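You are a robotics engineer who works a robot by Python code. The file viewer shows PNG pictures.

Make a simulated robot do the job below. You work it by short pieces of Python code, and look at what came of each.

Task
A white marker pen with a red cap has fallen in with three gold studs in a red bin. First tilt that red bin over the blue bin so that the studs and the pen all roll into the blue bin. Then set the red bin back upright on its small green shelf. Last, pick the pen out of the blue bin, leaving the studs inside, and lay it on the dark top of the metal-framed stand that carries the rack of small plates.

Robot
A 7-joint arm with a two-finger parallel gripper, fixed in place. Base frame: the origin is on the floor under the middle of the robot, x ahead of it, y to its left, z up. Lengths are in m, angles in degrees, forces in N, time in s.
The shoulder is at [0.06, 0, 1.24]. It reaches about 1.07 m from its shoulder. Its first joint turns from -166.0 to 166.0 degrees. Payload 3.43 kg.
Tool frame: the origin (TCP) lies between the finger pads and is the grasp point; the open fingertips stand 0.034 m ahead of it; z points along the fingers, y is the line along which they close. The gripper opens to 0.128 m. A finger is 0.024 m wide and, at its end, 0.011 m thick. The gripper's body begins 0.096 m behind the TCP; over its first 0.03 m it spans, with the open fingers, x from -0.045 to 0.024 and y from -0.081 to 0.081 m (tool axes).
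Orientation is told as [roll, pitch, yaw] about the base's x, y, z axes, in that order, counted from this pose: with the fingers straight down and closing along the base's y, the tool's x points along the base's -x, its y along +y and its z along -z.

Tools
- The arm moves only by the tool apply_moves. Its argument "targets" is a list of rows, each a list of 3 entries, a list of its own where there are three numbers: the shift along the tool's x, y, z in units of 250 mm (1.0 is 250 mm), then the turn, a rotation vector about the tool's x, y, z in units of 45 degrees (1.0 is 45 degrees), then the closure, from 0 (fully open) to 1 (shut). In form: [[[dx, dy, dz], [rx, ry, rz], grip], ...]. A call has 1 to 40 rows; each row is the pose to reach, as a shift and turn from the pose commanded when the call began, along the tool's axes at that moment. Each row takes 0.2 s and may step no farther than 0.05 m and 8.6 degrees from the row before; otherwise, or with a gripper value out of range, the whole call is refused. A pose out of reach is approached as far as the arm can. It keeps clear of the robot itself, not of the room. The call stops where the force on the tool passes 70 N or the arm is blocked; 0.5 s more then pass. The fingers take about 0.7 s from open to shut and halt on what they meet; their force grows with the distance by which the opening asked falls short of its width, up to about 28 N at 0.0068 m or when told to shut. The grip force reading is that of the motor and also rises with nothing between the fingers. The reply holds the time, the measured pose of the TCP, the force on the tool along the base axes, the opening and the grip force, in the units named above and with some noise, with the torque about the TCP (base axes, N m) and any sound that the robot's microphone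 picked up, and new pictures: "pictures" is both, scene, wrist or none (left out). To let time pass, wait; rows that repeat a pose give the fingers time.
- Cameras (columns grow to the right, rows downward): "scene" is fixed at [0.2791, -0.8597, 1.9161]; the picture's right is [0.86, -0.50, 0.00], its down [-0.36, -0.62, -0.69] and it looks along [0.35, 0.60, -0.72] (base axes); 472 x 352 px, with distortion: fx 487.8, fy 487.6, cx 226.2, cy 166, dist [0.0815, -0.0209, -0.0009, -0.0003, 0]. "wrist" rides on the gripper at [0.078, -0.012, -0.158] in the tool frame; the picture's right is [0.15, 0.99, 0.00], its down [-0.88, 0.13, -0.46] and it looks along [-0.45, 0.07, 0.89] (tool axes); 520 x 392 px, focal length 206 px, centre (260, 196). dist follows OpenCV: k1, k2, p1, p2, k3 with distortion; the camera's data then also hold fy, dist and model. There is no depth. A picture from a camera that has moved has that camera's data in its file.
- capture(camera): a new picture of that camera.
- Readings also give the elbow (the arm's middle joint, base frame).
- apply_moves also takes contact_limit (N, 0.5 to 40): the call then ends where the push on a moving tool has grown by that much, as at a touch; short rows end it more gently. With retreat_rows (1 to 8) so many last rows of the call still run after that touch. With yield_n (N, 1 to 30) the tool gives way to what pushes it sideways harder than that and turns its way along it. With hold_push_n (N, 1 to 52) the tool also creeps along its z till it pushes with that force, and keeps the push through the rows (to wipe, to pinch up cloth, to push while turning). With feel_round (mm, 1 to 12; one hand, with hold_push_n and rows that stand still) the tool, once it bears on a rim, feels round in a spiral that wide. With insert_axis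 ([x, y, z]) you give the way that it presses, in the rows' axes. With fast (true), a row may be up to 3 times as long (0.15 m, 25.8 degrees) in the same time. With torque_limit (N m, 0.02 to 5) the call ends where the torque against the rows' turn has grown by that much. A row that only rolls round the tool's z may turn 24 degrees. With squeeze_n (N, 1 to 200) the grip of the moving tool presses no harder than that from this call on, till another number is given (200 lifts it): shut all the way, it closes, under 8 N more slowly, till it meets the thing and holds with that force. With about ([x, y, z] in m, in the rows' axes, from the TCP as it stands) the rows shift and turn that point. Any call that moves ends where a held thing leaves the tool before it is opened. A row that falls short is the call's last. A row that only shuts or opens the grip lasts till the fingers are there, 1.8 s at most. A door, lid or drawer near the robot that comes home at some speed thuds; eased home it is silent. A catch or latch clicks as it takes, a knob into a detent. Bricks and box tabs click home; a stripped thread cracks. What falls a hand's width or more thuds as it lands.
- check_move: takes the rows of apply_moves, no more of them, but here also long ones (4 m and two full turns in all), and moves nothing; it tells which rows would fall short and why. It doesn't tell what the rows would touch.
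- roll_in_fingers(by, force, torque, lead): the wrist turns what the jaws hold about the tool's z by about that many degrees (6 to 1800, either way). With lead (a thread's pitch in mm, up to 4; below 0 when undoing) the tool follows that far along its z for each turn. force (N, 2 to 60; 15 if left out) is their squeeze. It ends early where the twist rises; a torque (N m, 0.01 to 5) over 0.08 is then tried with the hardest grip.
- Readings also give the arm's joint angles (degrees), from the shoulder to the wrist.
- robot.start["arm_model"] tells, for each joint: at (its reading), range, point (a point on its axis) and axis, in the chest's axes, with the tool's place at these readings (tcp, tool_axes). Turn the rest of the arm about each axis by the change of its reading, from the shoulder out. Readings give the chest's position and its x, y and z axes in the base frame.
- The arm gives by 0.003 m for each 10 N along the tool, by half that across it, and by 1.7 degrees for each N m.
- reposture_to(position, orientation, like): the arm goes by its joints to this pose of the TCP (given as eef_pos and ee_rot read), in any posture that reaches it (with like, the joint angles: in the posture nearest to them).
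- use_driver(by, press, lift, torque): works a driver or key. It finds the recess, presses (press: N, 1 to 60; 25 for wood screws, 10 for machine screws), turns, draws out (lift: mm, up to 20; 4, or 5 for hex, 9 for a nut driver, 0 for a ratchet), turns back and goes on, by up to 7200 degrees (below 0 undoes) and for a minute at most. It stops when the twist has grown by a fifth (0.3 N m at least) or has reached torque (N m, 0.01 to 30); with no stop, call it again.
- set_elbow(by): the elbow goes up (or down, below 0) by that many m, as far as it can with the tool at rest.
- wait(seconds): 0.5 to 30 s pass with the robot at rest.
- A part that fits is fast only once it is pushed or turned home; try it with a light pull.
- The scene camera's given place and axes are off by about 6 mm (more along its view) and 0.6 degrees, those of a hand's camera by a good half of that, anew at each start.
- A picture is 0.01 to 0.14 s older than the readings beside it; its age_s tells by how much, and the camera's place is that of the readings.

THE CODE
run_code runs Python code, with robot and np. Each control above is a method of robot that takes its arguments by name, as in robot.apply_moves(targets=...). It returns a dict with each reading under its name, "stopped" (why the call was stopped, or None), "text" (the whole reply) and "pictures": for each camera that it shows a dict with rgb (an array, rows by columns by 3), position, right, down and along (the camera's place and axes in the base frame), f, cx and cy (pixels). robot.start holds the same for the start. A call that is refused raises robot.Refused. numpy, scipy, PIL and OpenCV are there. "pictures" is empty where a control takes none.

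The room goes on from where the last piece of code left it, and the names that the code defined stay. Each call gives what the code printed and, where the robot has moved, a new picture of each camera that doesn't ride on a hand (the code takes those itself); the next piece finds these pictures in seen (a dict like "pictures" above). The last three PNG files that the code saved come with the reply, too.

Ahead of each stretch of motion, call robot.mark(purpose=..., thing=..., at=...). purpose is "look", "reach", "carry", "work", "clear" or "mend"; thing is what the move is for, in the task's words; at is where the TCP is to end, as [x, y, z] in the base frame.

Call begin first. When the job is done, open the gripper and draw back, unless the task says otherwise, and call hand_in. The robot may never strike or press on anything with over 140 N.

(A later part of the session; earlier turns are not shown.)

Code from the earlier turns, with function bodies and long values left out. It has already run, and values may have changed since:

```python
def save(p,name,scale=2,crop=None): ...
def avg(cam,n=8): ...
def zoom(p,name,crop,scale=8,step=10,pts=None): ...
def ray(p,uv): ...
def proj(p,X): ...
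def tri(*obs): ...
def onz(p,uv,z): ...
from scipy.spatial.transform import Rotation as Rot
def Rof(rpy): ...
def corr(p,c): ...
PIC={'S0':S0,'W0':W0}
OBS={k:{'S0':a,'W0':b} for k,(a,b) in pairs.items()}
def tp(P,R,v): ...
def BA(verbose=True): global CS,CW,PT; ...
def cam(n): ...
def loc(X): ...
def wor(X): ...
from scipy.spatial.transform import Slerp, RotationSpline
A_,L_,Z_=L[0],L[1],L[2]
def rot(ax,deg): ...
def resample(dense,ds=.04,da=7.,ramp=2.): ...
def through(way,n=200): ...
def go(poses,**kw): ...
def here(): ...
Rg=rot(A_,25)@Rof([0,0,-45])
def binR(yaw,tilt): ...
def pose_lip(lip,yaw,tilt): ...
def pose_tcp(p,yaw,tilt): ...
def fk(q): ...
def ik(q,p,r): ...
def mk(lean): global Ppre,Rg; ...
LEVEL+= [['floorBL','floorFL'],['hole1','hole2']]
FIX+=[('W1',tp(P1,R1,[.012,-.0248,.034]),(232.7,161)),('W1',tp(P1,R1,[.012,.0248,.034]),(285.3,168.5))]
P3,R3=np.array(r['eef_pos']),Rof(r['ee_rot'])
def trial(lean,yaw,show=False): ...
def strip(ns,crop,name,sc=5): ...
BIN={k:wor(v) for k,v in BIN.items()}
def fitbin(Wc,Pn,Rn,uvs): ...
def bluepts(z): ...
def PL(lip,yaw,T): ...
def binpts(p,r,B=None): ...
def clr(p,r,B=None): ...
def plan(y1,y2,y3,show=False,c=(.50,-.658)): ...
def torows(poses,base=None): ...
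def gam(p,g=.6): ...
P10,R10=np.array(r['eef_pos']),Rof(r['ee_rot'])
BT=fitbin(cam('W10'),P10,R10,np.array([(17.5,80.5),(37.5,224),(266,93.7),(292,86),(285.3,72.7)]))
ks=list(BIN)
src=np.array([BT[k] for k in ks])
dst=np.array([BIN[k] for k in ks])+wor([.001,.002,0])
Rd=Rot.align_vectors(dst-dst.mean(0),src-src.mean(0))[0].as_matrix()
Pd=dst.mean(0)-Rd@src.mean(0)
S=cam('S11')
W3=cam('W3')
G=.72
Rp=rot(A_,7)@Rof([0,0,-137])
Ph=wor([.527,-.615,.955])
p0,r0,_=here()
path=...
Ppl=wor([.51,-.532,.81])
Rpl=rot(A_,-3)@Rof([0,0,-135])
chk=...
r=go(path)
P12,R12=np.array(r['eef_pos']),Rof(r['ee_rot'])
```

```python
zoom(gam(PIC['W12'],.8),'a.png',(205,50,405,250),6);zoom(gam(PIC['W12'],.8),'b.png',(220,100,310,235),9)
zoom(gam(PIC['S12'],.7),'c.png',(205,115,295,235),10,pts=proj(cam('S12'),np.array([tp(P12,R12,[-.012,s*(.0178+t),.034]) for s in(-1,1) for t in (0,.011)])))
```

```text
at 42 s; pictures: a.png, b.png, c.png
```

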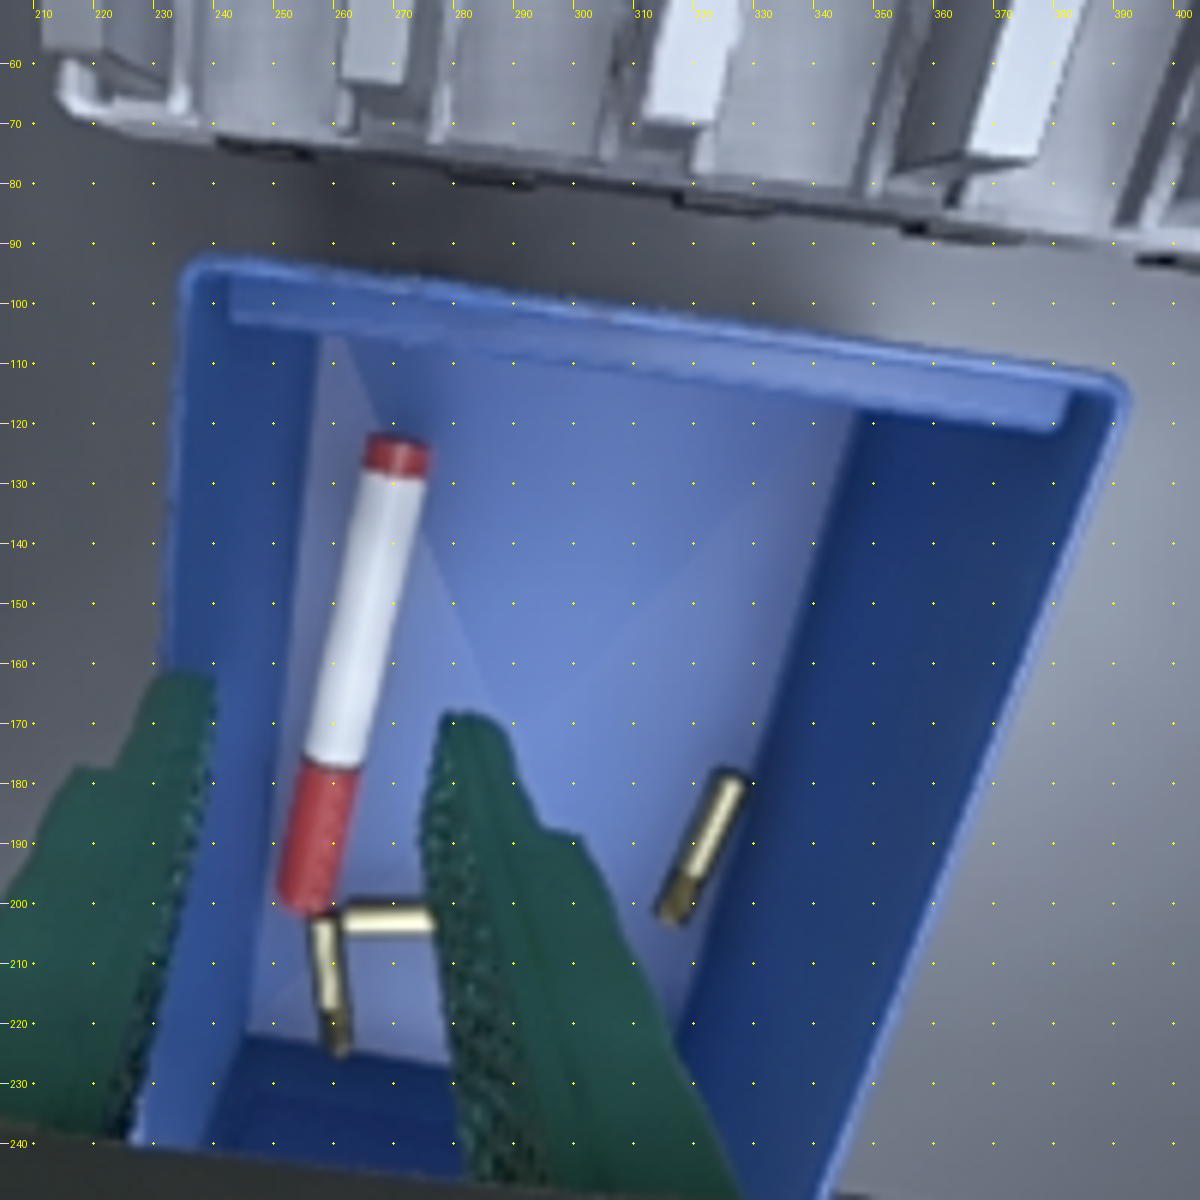

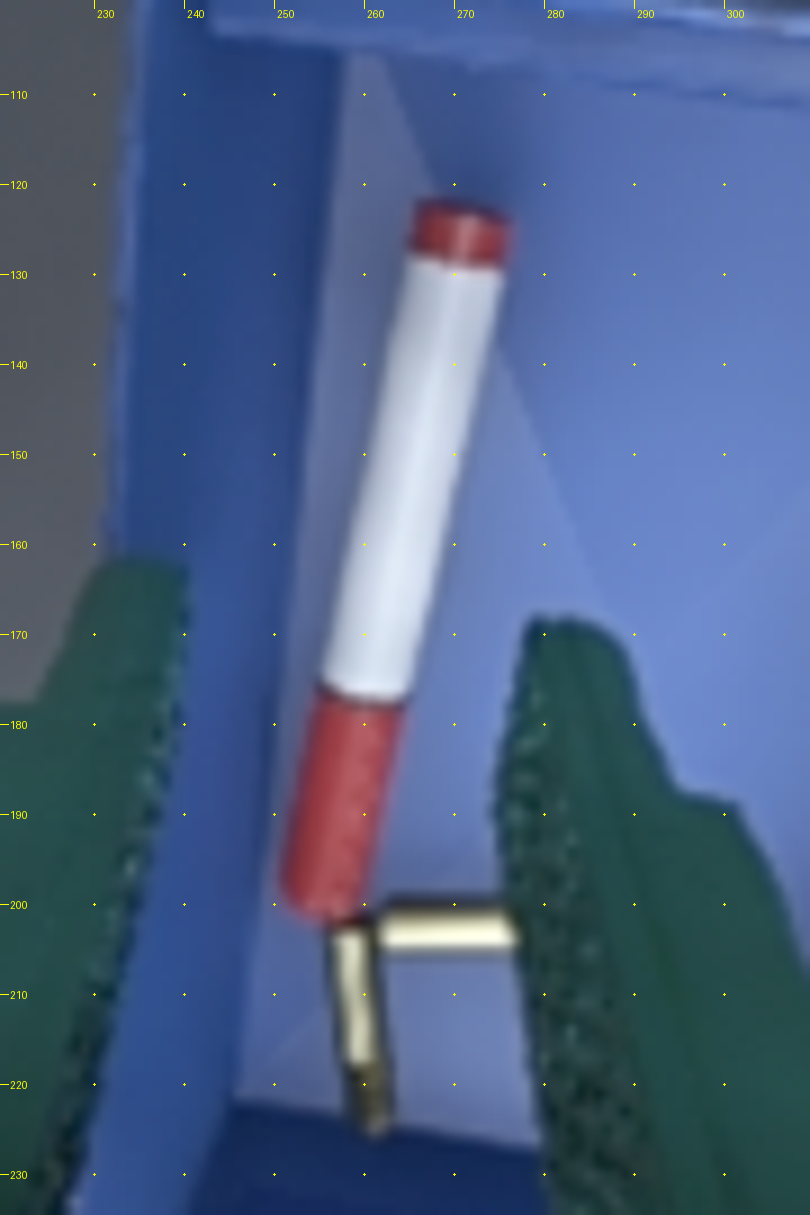

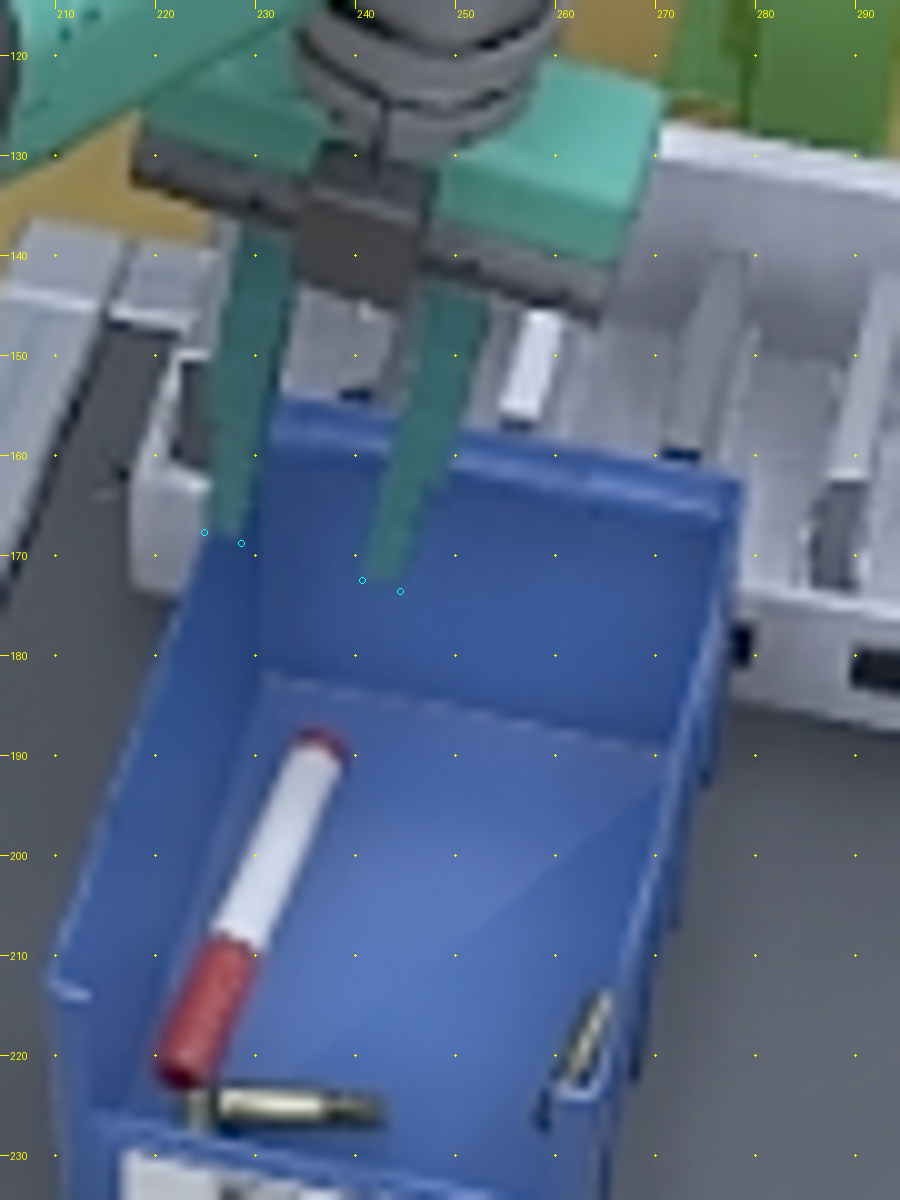

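```python
OBS['p_joint']={'W12':(259.6,177.2),'S12':(228,208.3)}
OBS['p_ring']={'W12':(270.2,129),'S12':(236.4,189.2)}
OBS['b_BL']={'W12':(235.5,92.5),'S11':(230,153.7)}
OBS['b_BR']={'W12':(392,112.5),'S12':(278.5,162.7)}
OBS['st1']={'W12':(326.7,178.5),'S12':(264.8,213.8)}
OBS['standFRin']={'W12':(465.3,271.5),'S0':(367.8,281.3)};LEVEL[2].append('standFRin')
OBS['standFR']['W12']=(476,289.3);OBS['shelfR']['W12']=(133.7,154)
LEVEL+=[['b_BL','b_BR'],['p_joint','p_ring']]
FIX+=[('S12',tp(P12,R12,[-.011,-.0228,.034]),(226.8,168.2)),('S12',tp(P12,R12,[-.011,.0228,.034]),(242.6,172.7)),('W12',tp(P12,R12,[.012,0,.034]),(259.2,165))]
BA(False)
for k in ['p_joint','p_ring','b_BL','b_BR','st1','standFRin','standFR','shelfR','standFLin','rackFLbot']: print(k,loc(PT[k]),{n:np.round(proj(cam(n),PT[k])[0]-uv,1).tolist() for n,uv in OBS[k].items()})
print([np.round(proj(cam(n),Y)[0]-uv,1).tolist() for n,Y,uv in FIX])
Wc=cam('W12');zt=PT['p_joint'][2];zc=zt-.0085;zf=zt-.017;zr=PT['b_BL'][2]
for n,uv,z in [('penL',(264.7,130),zc),('penR',(275.3,131),zc),('penL',(260.5,150),zc),('penR',(270.7,151),zc),('penL',(255.3,174),zc),('penR',(265,175),zc),('capL',(250.8,196),zc),('rear',(271,122),zc),('tip',(254.5,200),zc),
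('floorL',(257.5,108),zf),('floorL',(254,140),zf),('floorL',(251,170),zf),('floorFL',(245.3,221.7),zf),('floorR',(347.5,118),zf),('floorR',(317,220),zf),('rimLin',(235.5,110),zr),('rimLin',(233.3,155),zr),('rimLout',(231.3,150),zr),('backflange',(260,105),zr-.006),('frame in',(200,100),.775),('frame in',(202.5,200),.775)]: print(n,loc(onz(Wc,uv,z)))
```

```text
cost 26.21672956075266 210 [ 0.0043 -0.0025 -0.0025  0.001   0.0147 -0.0001] [ 0.0011  0.0012 -0.0015 -0.0019  0.004  -0.0036]
p_joint [ 0.4755 -0.6025  0.7967] {'W12': [0.1, 0.0], 'S12': [-0.1, -0.1]}
p_ring [ 0.554  -0.609   0.7968] {'W12': [0.1, -0.0], 'S12': [-0.2, 0.0]}
b_BL [ 0.5982 -0.5773  0.8986] {'W12': [-0.0, -0.0], 'S11': [0.1, 0.2]}
b_BR [ 0.5993 -0.7231  0.8985] {'W12': [-0.0, 0.0], 'S12': [0.0, -0.1]}
st1 [ 0.4888 -0.711   0.789 ] {'W12': [0.0, -0.0], 'S12': [-0.1, 0.0]}
standFRin [ 0.3444 -1.0147  0.779 ] {'W12': [0.1, -0.1], 'S0': [-0.2, 0.2]}
standFR [ 0.3061 -1.0544  0.7794] {'S0': [1.0, -0.1], 'W12': [-0.6, -0.1]}
shelfR [ 0.4344 -0.2856  0.674 ] {'S0': [0.2, 0.5], 'W0': [-0.5, -0.2], 'W1': [-0.0, 0.3], 'W12': [-1.3, -0.4]}
standFLin [ 0.3426 -0.4907  0.7788] {'S0': [0.2, -0.3], 'W0': [-0.1, -0.4]}
rackFLbot [ 0.6259 -0.5325  0.7744] {'S0': [0.0, -0.0], 'W0': [-0.0, -0.0]}
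[[0.2, -0.1], [0.0, -0.7], [0.9, -0.3], [0.5, -0.2], [0.2, 0.2], [-0.4, 0.4], [1.6, -1.4], [-1.3, -1.6], [-0.3, 0.2], [-0.6, 0.4], [-0.0, 0.9]]
penL [ 0.55   -0.6002  0.7882]
penR [ 0.5508 -0.6165  0.7882]
penL [ 0.5185 -0.5976  0.7882]
penR [ 0.5194 -0.614   0.7882]
penL [ 0.4766 -0.5937  0.7882]
penR [ 0.4776 -0.6103  0.7882]
capL [ 0.4338 -0.5903  0.7882]
rear [ 0.5628 -0.6081  0.7882]
tip [ 0.427  -0.5978  0.7882]
floorL [ 0.5788 -0.5845  0.7797]
floorL [ 0.5308 -0.5843  0.7797]
floorL [ 0.4794 -0.5846  0.7797]
floorFL [ 0.3712 -0.5842  0.7797]
floorR [ 0.5824 -0.718   0.7797]
floorR [ 0.4024 -0.7174  0.7797]
rimLin [ 0.5827 -0.5784  0.8986]
rimLin [ 0.5371 -0.579   0.8986]
rimLout [ 0.5423 -0.5764  0.8986]
backflange [ 0.5899 -0.6013  0.8926]
frame in [ 0.5784 -0.493   0.775 ]
frame in [ 0.4009 -0.4957  0.775 ]
at 42 s; pictures: none, as the robot has not moved
```

```python
G=.79;Rp=rot(A_,5)@Rof([0,0,-137.5])
Pk=wor([.539,-.6145,.816])
robot.mark(purpose='reach',thing='marker pen',at=Pk.tolist())
r=go(resample(through([here(),(Pk+[0,0,.105],Rp,G),(Pk+[0,0,.03],Rp,G)]),ds=.028,ramp=1.5))
PIC['W13']=avg('wrist');PIC['S13']=avg('scene');P13,R13=np.array(r['eef_pos']),Rof(r['ee_rot'])
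zoom(gam(PIC['W13'],.7),'a.png',(195,100,325,250),8)
zoom(gam(PIC['S13'],.7),'c.png',(205,135,295,235),10,pts=proj(cam('S13'),np.array([tp(P13,R13,[-.012,s*(.0135+t),.034]) for s in(-1,1) for t in (0,.011)])))
```

```text
time: 43.7
eef_pos: [0.8131, -0.0526, 0.8458]
ee_rot: [-5.1, 0.0, -137.4]
wrist_force: [-0.4, 0.5, -0.7]
wrist_torque: [-0.01, -0.03, -0.03]
gripper_width: 0.0274
finger_force: 0.1
joint angles: [25.9, 87.0, -111.2, 46.8, -72.5, 74.7, -24.5]
elbow: [0.4668, -0.1552, 1.2048]
joints allow a turn about the tool's z of: [200.0, -140.0]
chest position: [0.0598, 0.0005, 1.2398]
chest axes: [[1.0, 0.0, 0.0], [0.0, 1.0, 0.0], [0.0, 0.0, 1.0]]
loc [ 0.5378 -0.6121  0.8458] err [-0.0025  0.0008 -0.0002] [ 0.2245 -0.0896  0.0903]
at 44 s; pictures: scene, a.png, c.png
```

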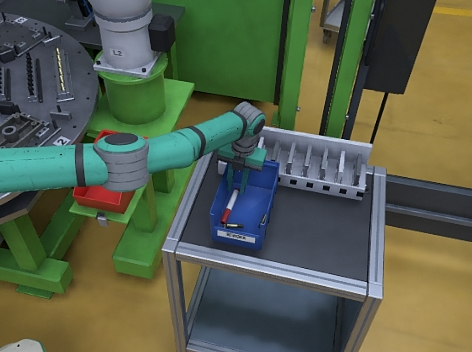

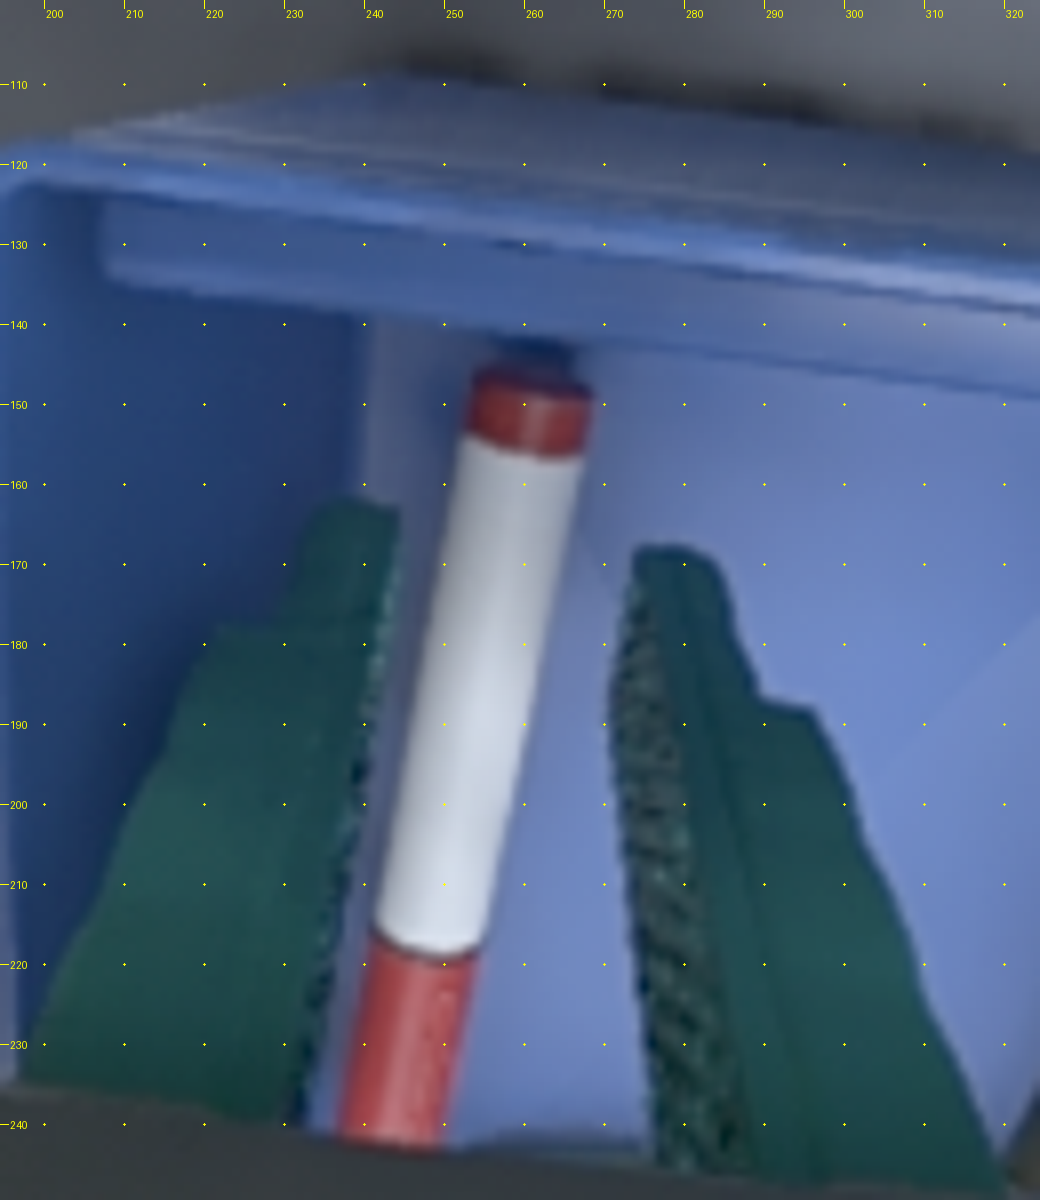

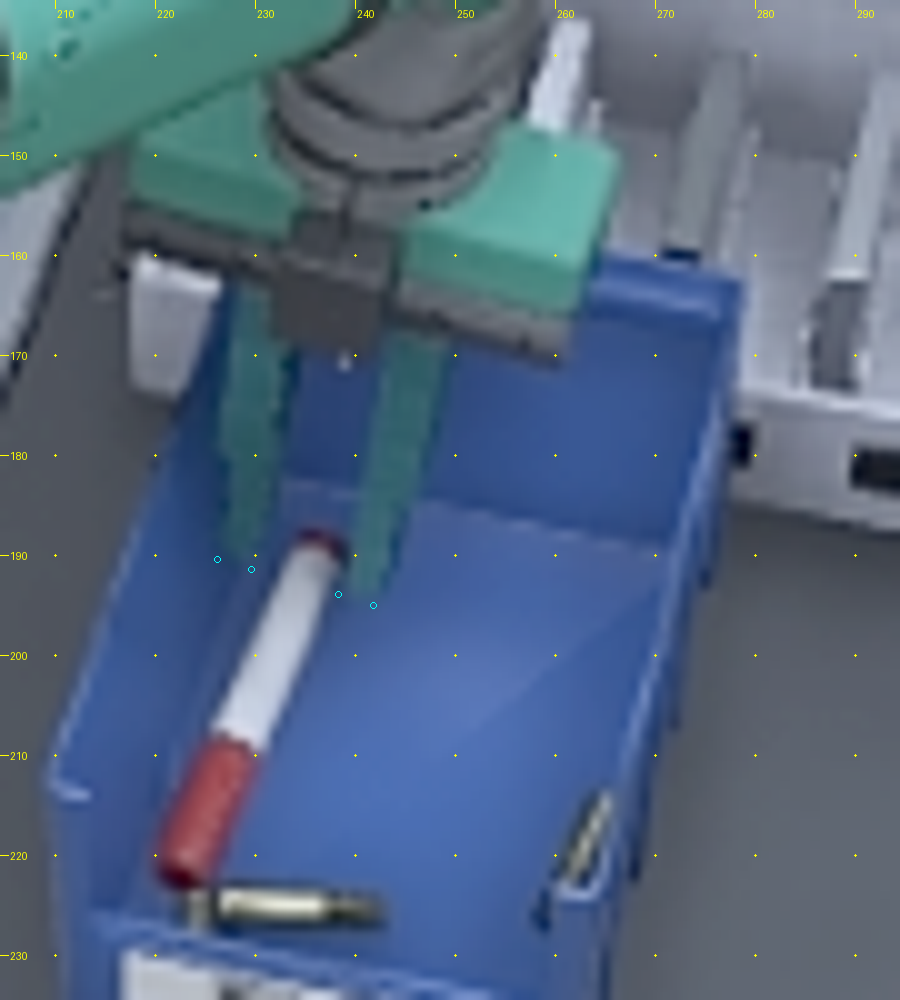

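```python
Wc=cam('W13')
print(loc(tri((Wc,(247.8,218.8)),(cam('W12'),(259.6,177.2)),(cam('S12'),(228,208.3)))[0]),loc(tri((Wc,(247.8,218.8)),(cam('W12'),(259.6,177.2)))[0]))
for n,uv,z in [('penL',(252,156),zc),('penR',(267.3,158),zc),('penL',(247.6,180),zc),('penR',(262.3,182),zc),('penL',(241.3,214),zc),('penR',(254.6,216),zc),('floorL',(240.5,142),zf),('floorL',(239,160),zf),('fingL in',(244.3,162.7),.8131),('fingL out',(233,163),.814),('fingR in',(273.7,167.7),.8107),('fingR in2',(270.3,188),.8107)]: print(n,loc(onz(Wc,uv,z)))
print(loc(np.array([tp(P13,R13,[sx*.012,s*(.0137),.034]) for s in(-1,1) for sx in (1,-1)])))
print(R13.T@(PIC['W13']['position']-P13),R12.T@(PIC['W12']['position']-P12))
```

```text
[ 0.4757 -0.6022  0.7962] [ 0.4744 -0.6016  0.7939]
penL [ 0.5516 -0.5983  0.7882]
penR [ 0.5517 -0.615   0.7882]
penL [ 0.523  -0.5959  0.7882]
penR [ 0.5231 -0.6129  0.7882]
penL [ 0.4763 -0.5919  0.7882]
penR [ 0.4762 -0.6087  0.7882]
floorL [ 0.5631 -0.5834  0.7797]
floorL [ 0.5425 -0.5831  0.7797]
fingL in [ 0.5512 -0.5938  0.8131]
fingL out [ 0.5496 -0.5829  0.814 ]
fingR in [ 0.5493 -0.623   0.8107]
fingR in2 [ 0.5271 -0.6226  0.8107]
[[ 0.5504 -0.596   0.8132]
 [ 0.5265 -0.595   0.8132]
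 [ 0.5493 -0.6233  0.8107]
 [ 0.5253 -0.6223  0.8107]]
[ 0.0772 -0.0118 -0.1576] [ 0.0776 -0.0105 -0.1582]
at 44 s; pictures: none, as the robot has not moved
```

```python
Pk=wor([.539,-.6155,.8145])
r=go(resample(through([here(),(Pk+[0,0,.018],Rp,G),(Pk,Rp,G)]),ds=.007,ramp=.8),contact_limit=3.5)
PIC['W14']=avg('wrist');P14,R14=np.array(r['eef_pos']),Rof(r['ee_rot'])
zoom(gam(PIC['W14'],.7),'a.png',(195,100,325,250),8)
```

```text
time: 45.9
eef_pos: [0.8146, -0.0527, 0.8158]
ee_rot: [-5.0, 0.0, -137.4]
wrist_force: [0.0, 0.3, 1.7]
wrist_torque: [-0.04, -0.03, -0.02]
gripper_width: 0.0274
finger_force: 0.0
joint angles: [24.3, 84.2, -111.6, 43.0, -73.1, 73.4, -26.4]
elbow: [0.4653, -0.141, 1.1803]
joints allow a turn about the tool's z of: [200.0, -140.0]
chest position: [0.0597, 0.0005, 1.2398]
chest axes: [[1.0, 0.0, 0.0001], [0.0, 1.0, 0.0], [-0.0001, 0.0, 1.0]]
stopped in row 6: the force on the tool changed by as much as was asked; the commanded pose now lies on the row's line, as far along as the tool got
loc [ 0.5387 -0.6133  0.8158] err [0. 0. 0.] [0. 0. 0.]
at 46 s; pictures: scene, a.png
```

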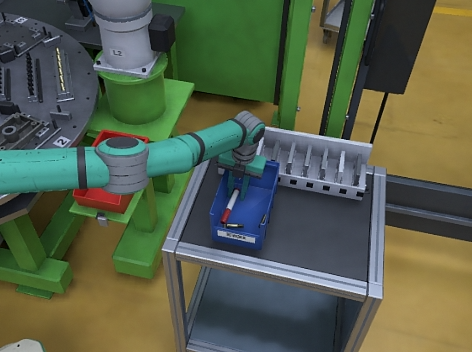

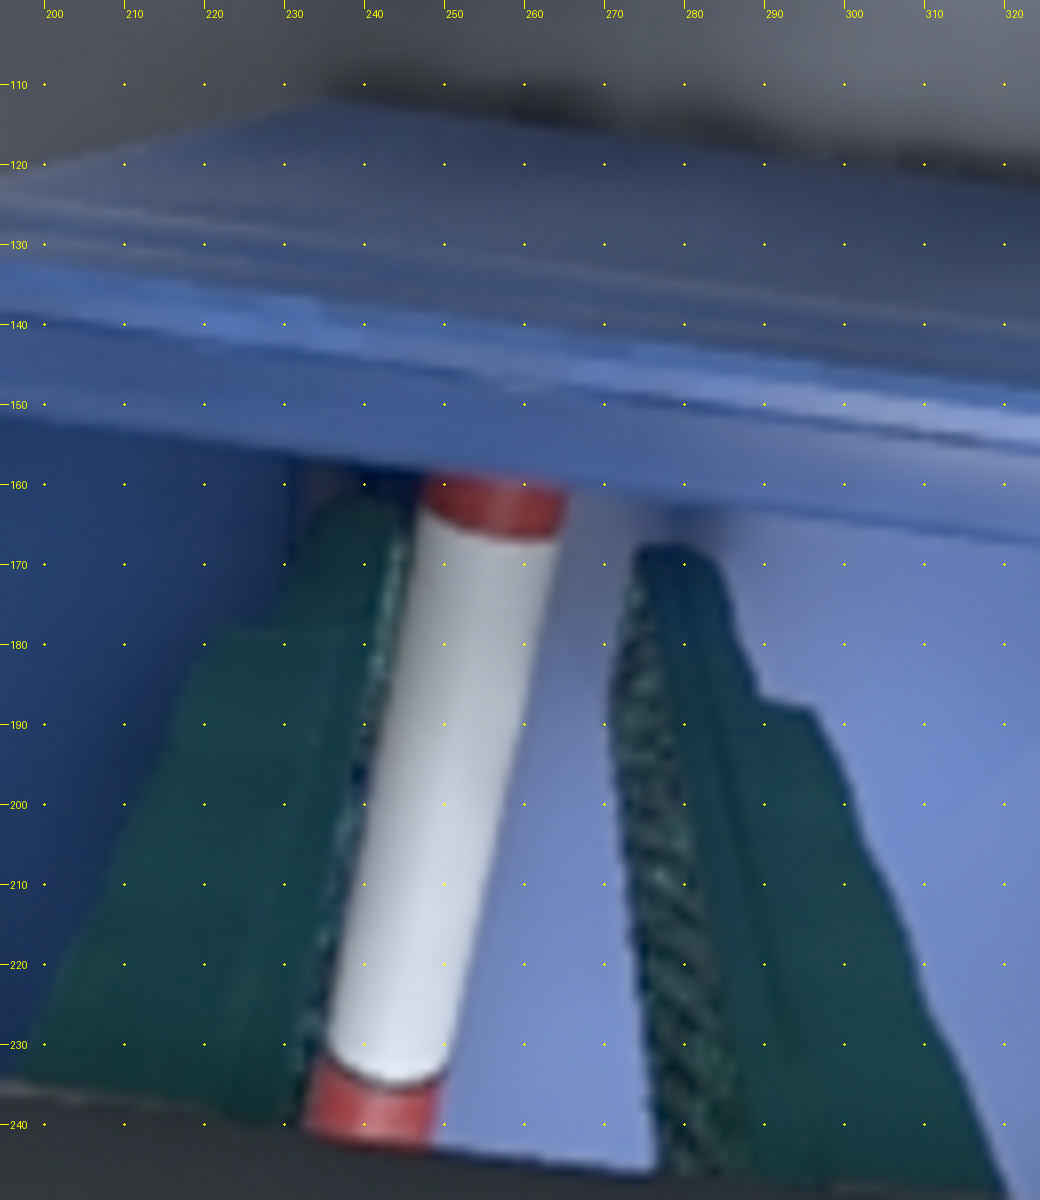

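```python
p0,r0,_=here()
r=go([(p0,r0,1)],squeeze_n=18)
PIC['W15']=avg('wrist');P15,R15=np.array(r['eef_pos']),Rof(r['ee_rot'])
zoom(gam(PIC['W15'],.7),'a.png',(195,100,325,250),8);zoom(gam(avg('scene'),.7),'c.png',(175,135,295,255),9)
```

```text
time: 46.9
eef_pos: [0.8145, -0.0525, 0.8161]
ee_rot: [-5.0, 0.0, -137.4]
wrist_force: [0.3, 0.7, -0.7]
mean force: [0.19, -0.02, 0.32]
wrist_torque: [0.0, -0.04, 0.0]
gripper_width: 0.0155
finger_force: 15.7
joint angles: [24.4, 84.3, -111.6, 43.2, -73.1, 73.3, -26.3]
elbow: [0.4683, -0.1448, 1.1831]
joints allow a turn about the tool's z of: [200.0, -140.0]
chest position: [0.0598, 0.0005, 1.2398]
chest axes: [[1.0, 0.0, 0.0], [0.0, 1.0, 0.0], [0.0, 0.0, 1.0]]
loc [ 0.5388 -0.6131  0.8161] err [-0.0001  0.0002  0.0003] [0. 0. 0.]
at 47 s; pictures: scene, a.png, c.png
```

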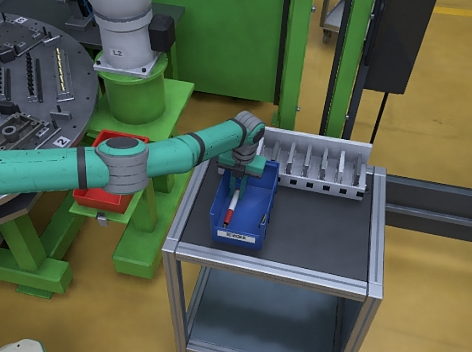

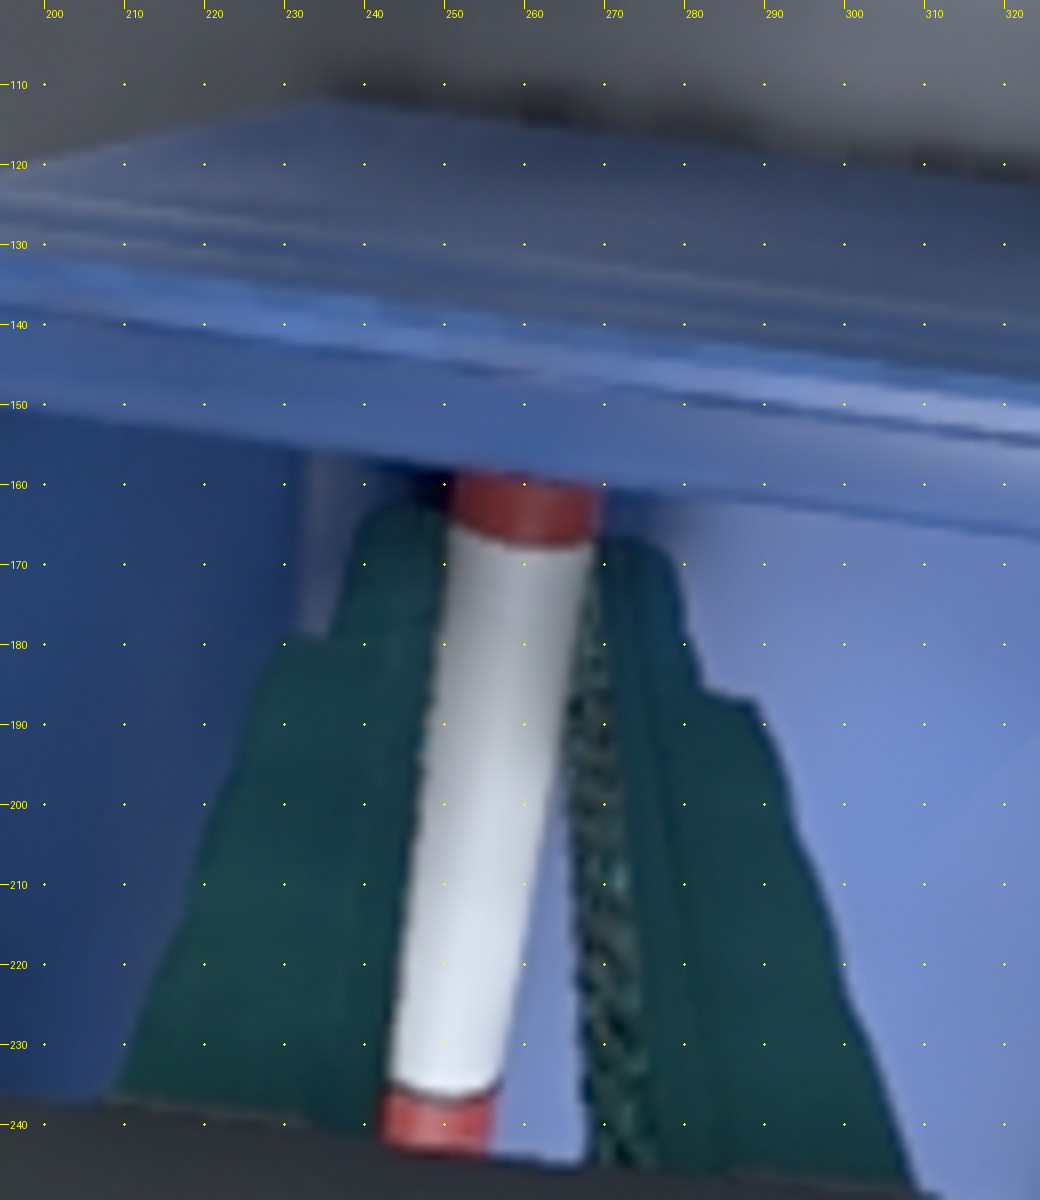

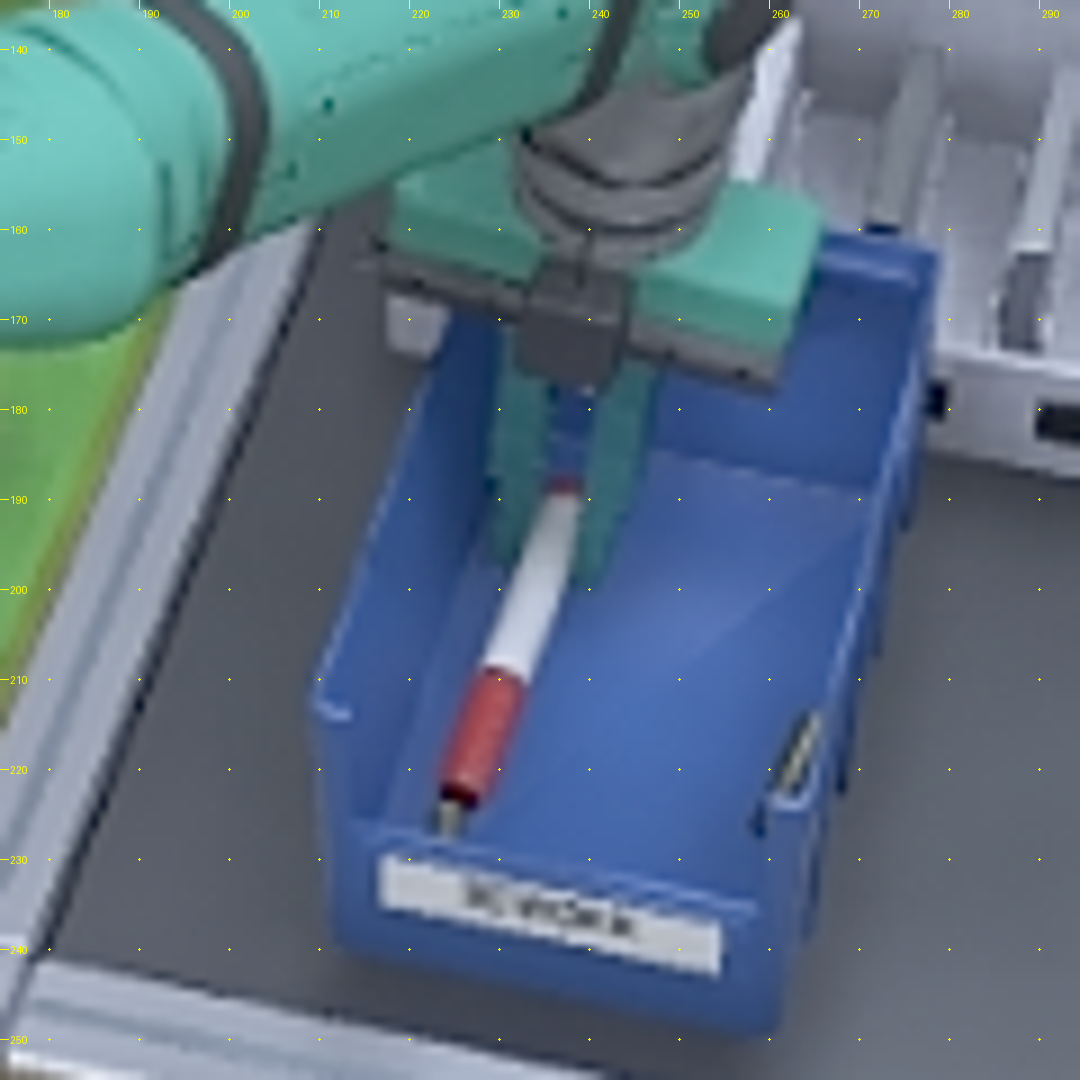

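```python
Rpl=rot(A_,-.5)@Rof([0,0,-135]);Ppl=wor([.525,-.533,.812])
p0,r0,_=here()
Rm=Slerp([0,1],Rot.from_matrix([r0,Rpl]))
way=[here(),(p0+wor([-.002,-.003,.095]),r0,1),(wor([.534,-.603,.962]),Rm(.3).as_matrix(),1),(wor([.531,-.574,.975]),Rm(.55).as_matrix(),1),(wor([.528,-.545,.962]),Rm(.8).as_matrix(),1),(Ppl+[0,0,.10],Rpl,1),(Ppl+[0,0,.012],Rpl,1)]
path=resample(through(way),ds=.025,ramp=2)
chk=robot.check_move(targets=torows(path))['text'];print(chk);assert 'every row' in chk
robot.mark(purpose='carry',thing='marker pen',at=Ppl.tolist())
r=go(path)
PIC['W16']=avg('wrist');P16,R16=np.array(r['eef_pos']),Rof(r['ee_rot'])
save(PIC['W16'],'a.png',2.5);zoom(gam(avg('scene'),.7),'c.png',(165,135,295,265),8)
```

```text
every row is in reach
time: 51.2
eef_pos: [0.7485, -0.0038, 0.8232]
ee_rot: [0.5, -0.3, -134.9]
wrist_force: [-0.2, -0.6, -0.5]
wrist_torque: [-0.01, 0.02, -0.02]
gripper_width: 0.0155
finger_force: 16.3
joint angles: [31.6, 90.7, -115.7, 73.1, -81.9, 65.9, -5.3]
elbow: [0.4478, -0.1955, 1.2295]
joints allow a turn about the tool's z of: [190.0, -160.0]
chest position: [0.0598, 0.0005, 1.2398]
chest axes: [[1.0, 0.0, 0.0], [0.0, 1.0, 0.0], [0.0, 0.0, 1.0]]
loc [ 0.5266 -0.532   0.8232] err [ 0.0004  0.0019 -0.0008] [-0.2123  0.2119  0.1   ]
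at 51 s; pictures: scene, a.png, c.png
```

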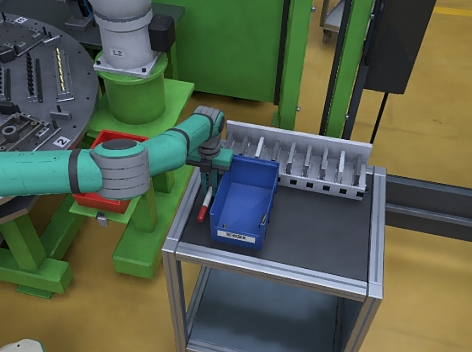

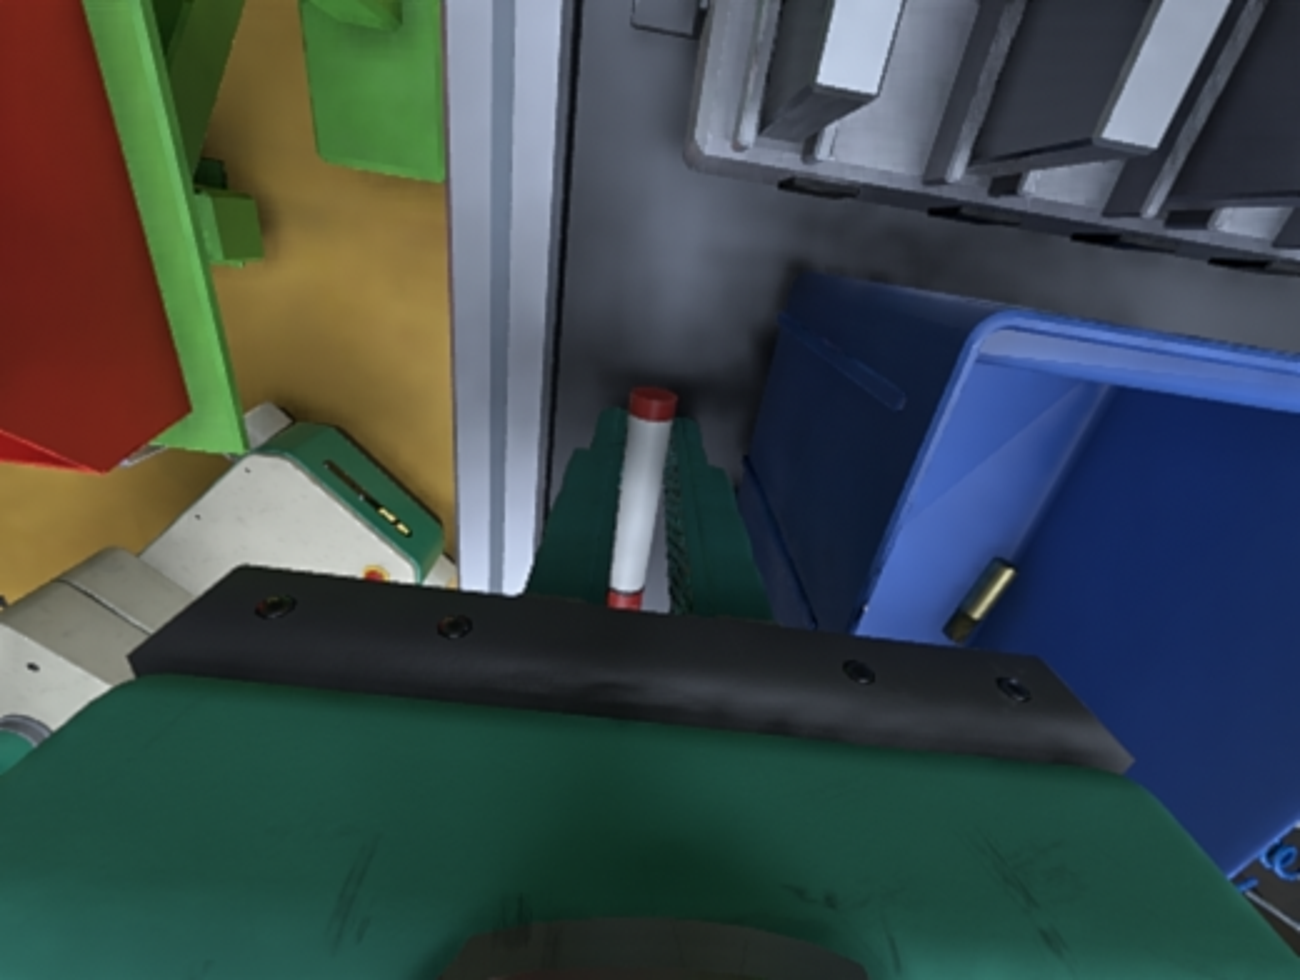

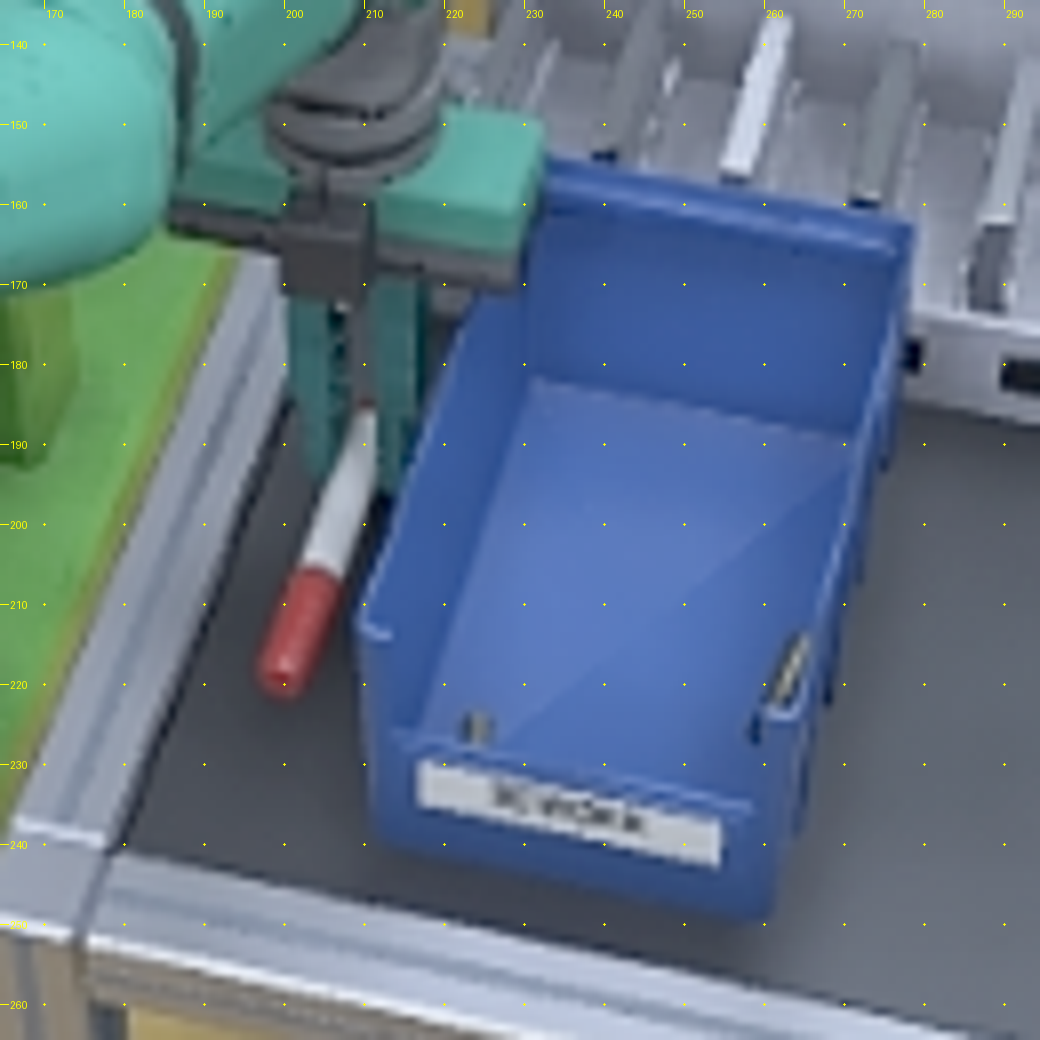

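```python
r=go([(Ppl+[0,0,h],Rpl,1) for h in (.008,.004,.001,-.001,-.003)],contact_limit=2.5)
if r['stopped'] or r['wrist_force'][2]>1:
    p0,r0,_=here()
    robot.mark(purpose='clear',thing='marker pen',at=wor([.48,-.55,1.03]).tolist())
    r=go([(p0,r0,.76)])
PIC['W17']=avg('wrist');save(PIC['W17'],'a.png',2.5);zoom(gam(avg('scene'),.7),'c.png',(165,135,295,265),8)
```

```text
time: 53.0
eef_pos: [0.7492, -0.0067, 0.8117]
ee_rot: [0.5, -0.2, -134.9]
wrist_force: [0.5, -0.6, 0.5]
wrist_torque: [0.04, -0.01, -0.05]
gripper_width: 0.0155
finger_force: 16.0
joint angles: [31.3, 89.6, -116.2, 72.2, -82.4, 65.2, -5.6]
elbow: [0.4512, -0.1953, 1.2177]
joints allow a turn about the tool's z of: [180.0, -160.0]
chest position: [0.0597, 0.0005, 1.2398]
chest axes: [[1.0, 0.0, 0.0001], [0.0, 1.0, 0.0], [-0.0001, 0.0, 1.0]]
stopped in row 5: the force on the tool changed by as much as was asked; the commanded pose now lies on the row's line, as far along as the tool got
loc [ 0.525  -0.5345  0.8117] err [0. 0. 0.] [0. 0. 0.]
time: 53.5
eef_pos: [0.7491, -0.0068, 0.8114]
ee_rot: [0.5, -0.2, -134.9]
wrist_force: [-0.5, 0.4, 0.7]
mean force: [0.13, 0.02, 0.45]
wrist_torque: [0.01, 0.01, 0.0]
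gripper_width: 0.031
finger_force: 0.2
joint angles: [31.4, 89.6, -116.2, 72.2, -82.4, 65.2, -5.6]
elbow: [0.4512, -0.1953, 1.2177]
joints allow a turn about the tool's z of: [180.0, -160.0]
chest position: [0.0598, 0.0005, 1.2398]
chest axes: [[1.0, 0.0, 0.0], [0.0, 1.0, 0.0], [0.0, 0.0, 1.0]]
loc [ 0.5249 -0.5345  0.8114] err [-0.0001 -0.0001 -0.0003] [0. 0. 0.]
at 54 s; pictures: scene, a.png, c.png
```

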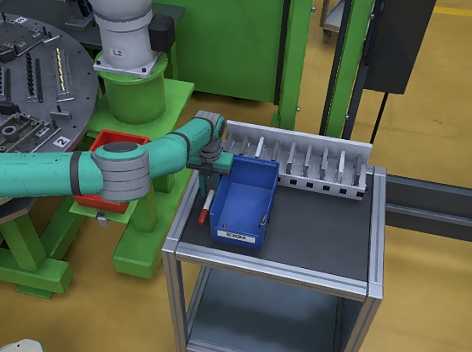

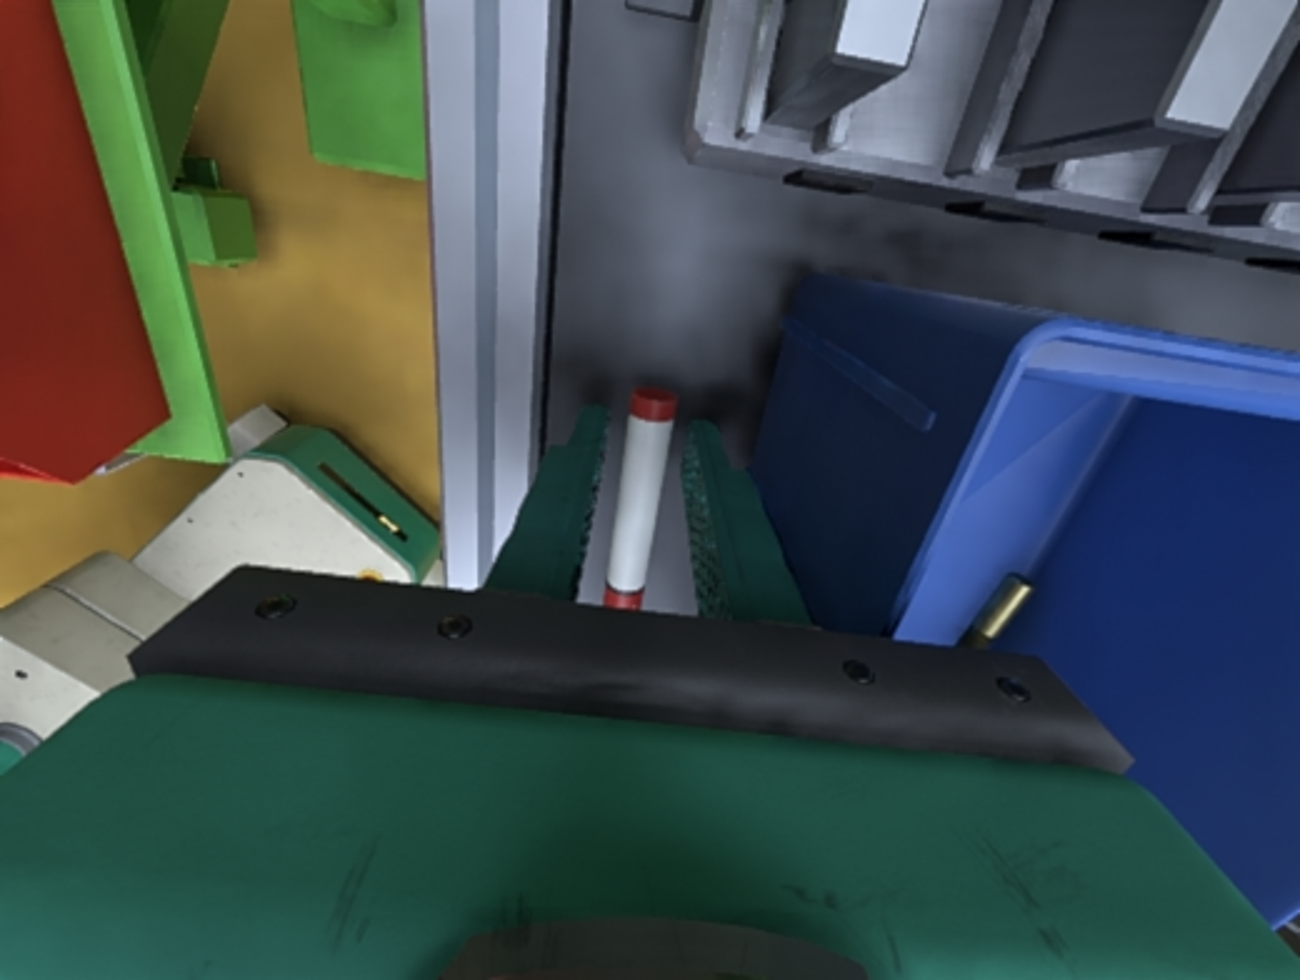

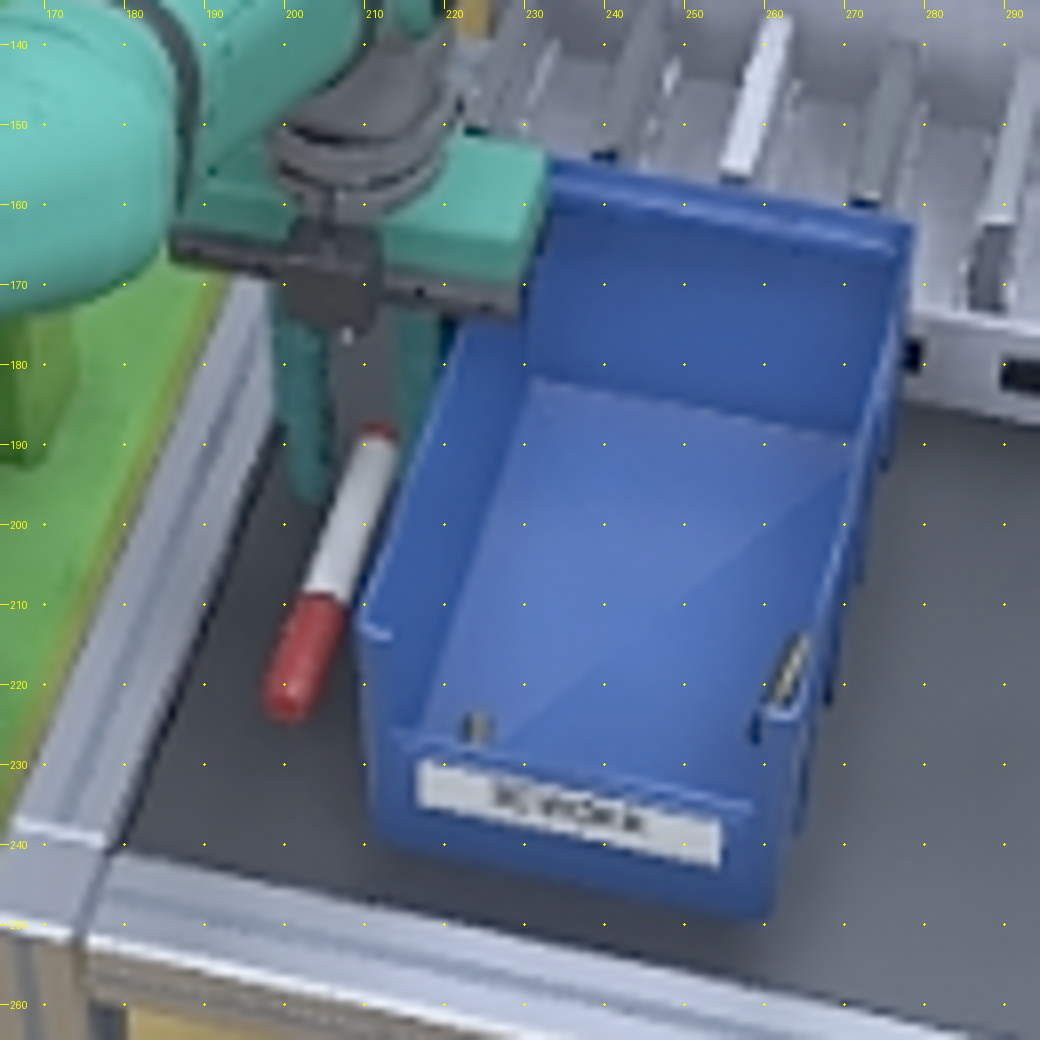

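```python
p0,r0,g0=here();Pe=wor([.47,-.55,1.09])
robot.mark(purpose='clear',thing='marker pen',at=Pe.tolist())
r=go(resample(through([here(),(p0+[0,0,.135],r0,g0),(Pe,r0,0)]),ds=.035))
Wf=avg('wrist');Sf=avg('scene');save(Wf,'a.png',2.5);save(Sf,'b.png',3);zoom(gam(Wf,.7),'c.png',(230,70,390,220),7,step=50)
```

```text
time: 56.2
eef_pos: [0.7211, -0.0548, 1.0906]
ee_rot: [0.3, 0.0, -134.8]
wrist_force: [0.1, -0.3, 0.8]
wrist_torque: [-0.01, -0.01, 0.02]
gripper_width: 0.1277
finger_force: 0.1
joint angles: [42.8, 110.4, -102.1, 82.7, -68.2, 81.4, -9.0]
elbow: [0.3879, -0.2497, 1.3837]
joints allow a turn about the tool's z of: [90.0, -160.0]
chest position: [0.0597, 0.0004, 1.2398]
chest axes: [[1.0, 0.0, 0.0001], [0.0, 1.0, 0.0001], [-0.0001, -0.0001, 1.0]]
loc [ 0.4711 -0.5486  1.0906] err [-0.0001  0.0018  0.0006] [0.2828 0.0007 0.0997]
at 56 s; pictures: scene, a.png, b.png, c.png
```

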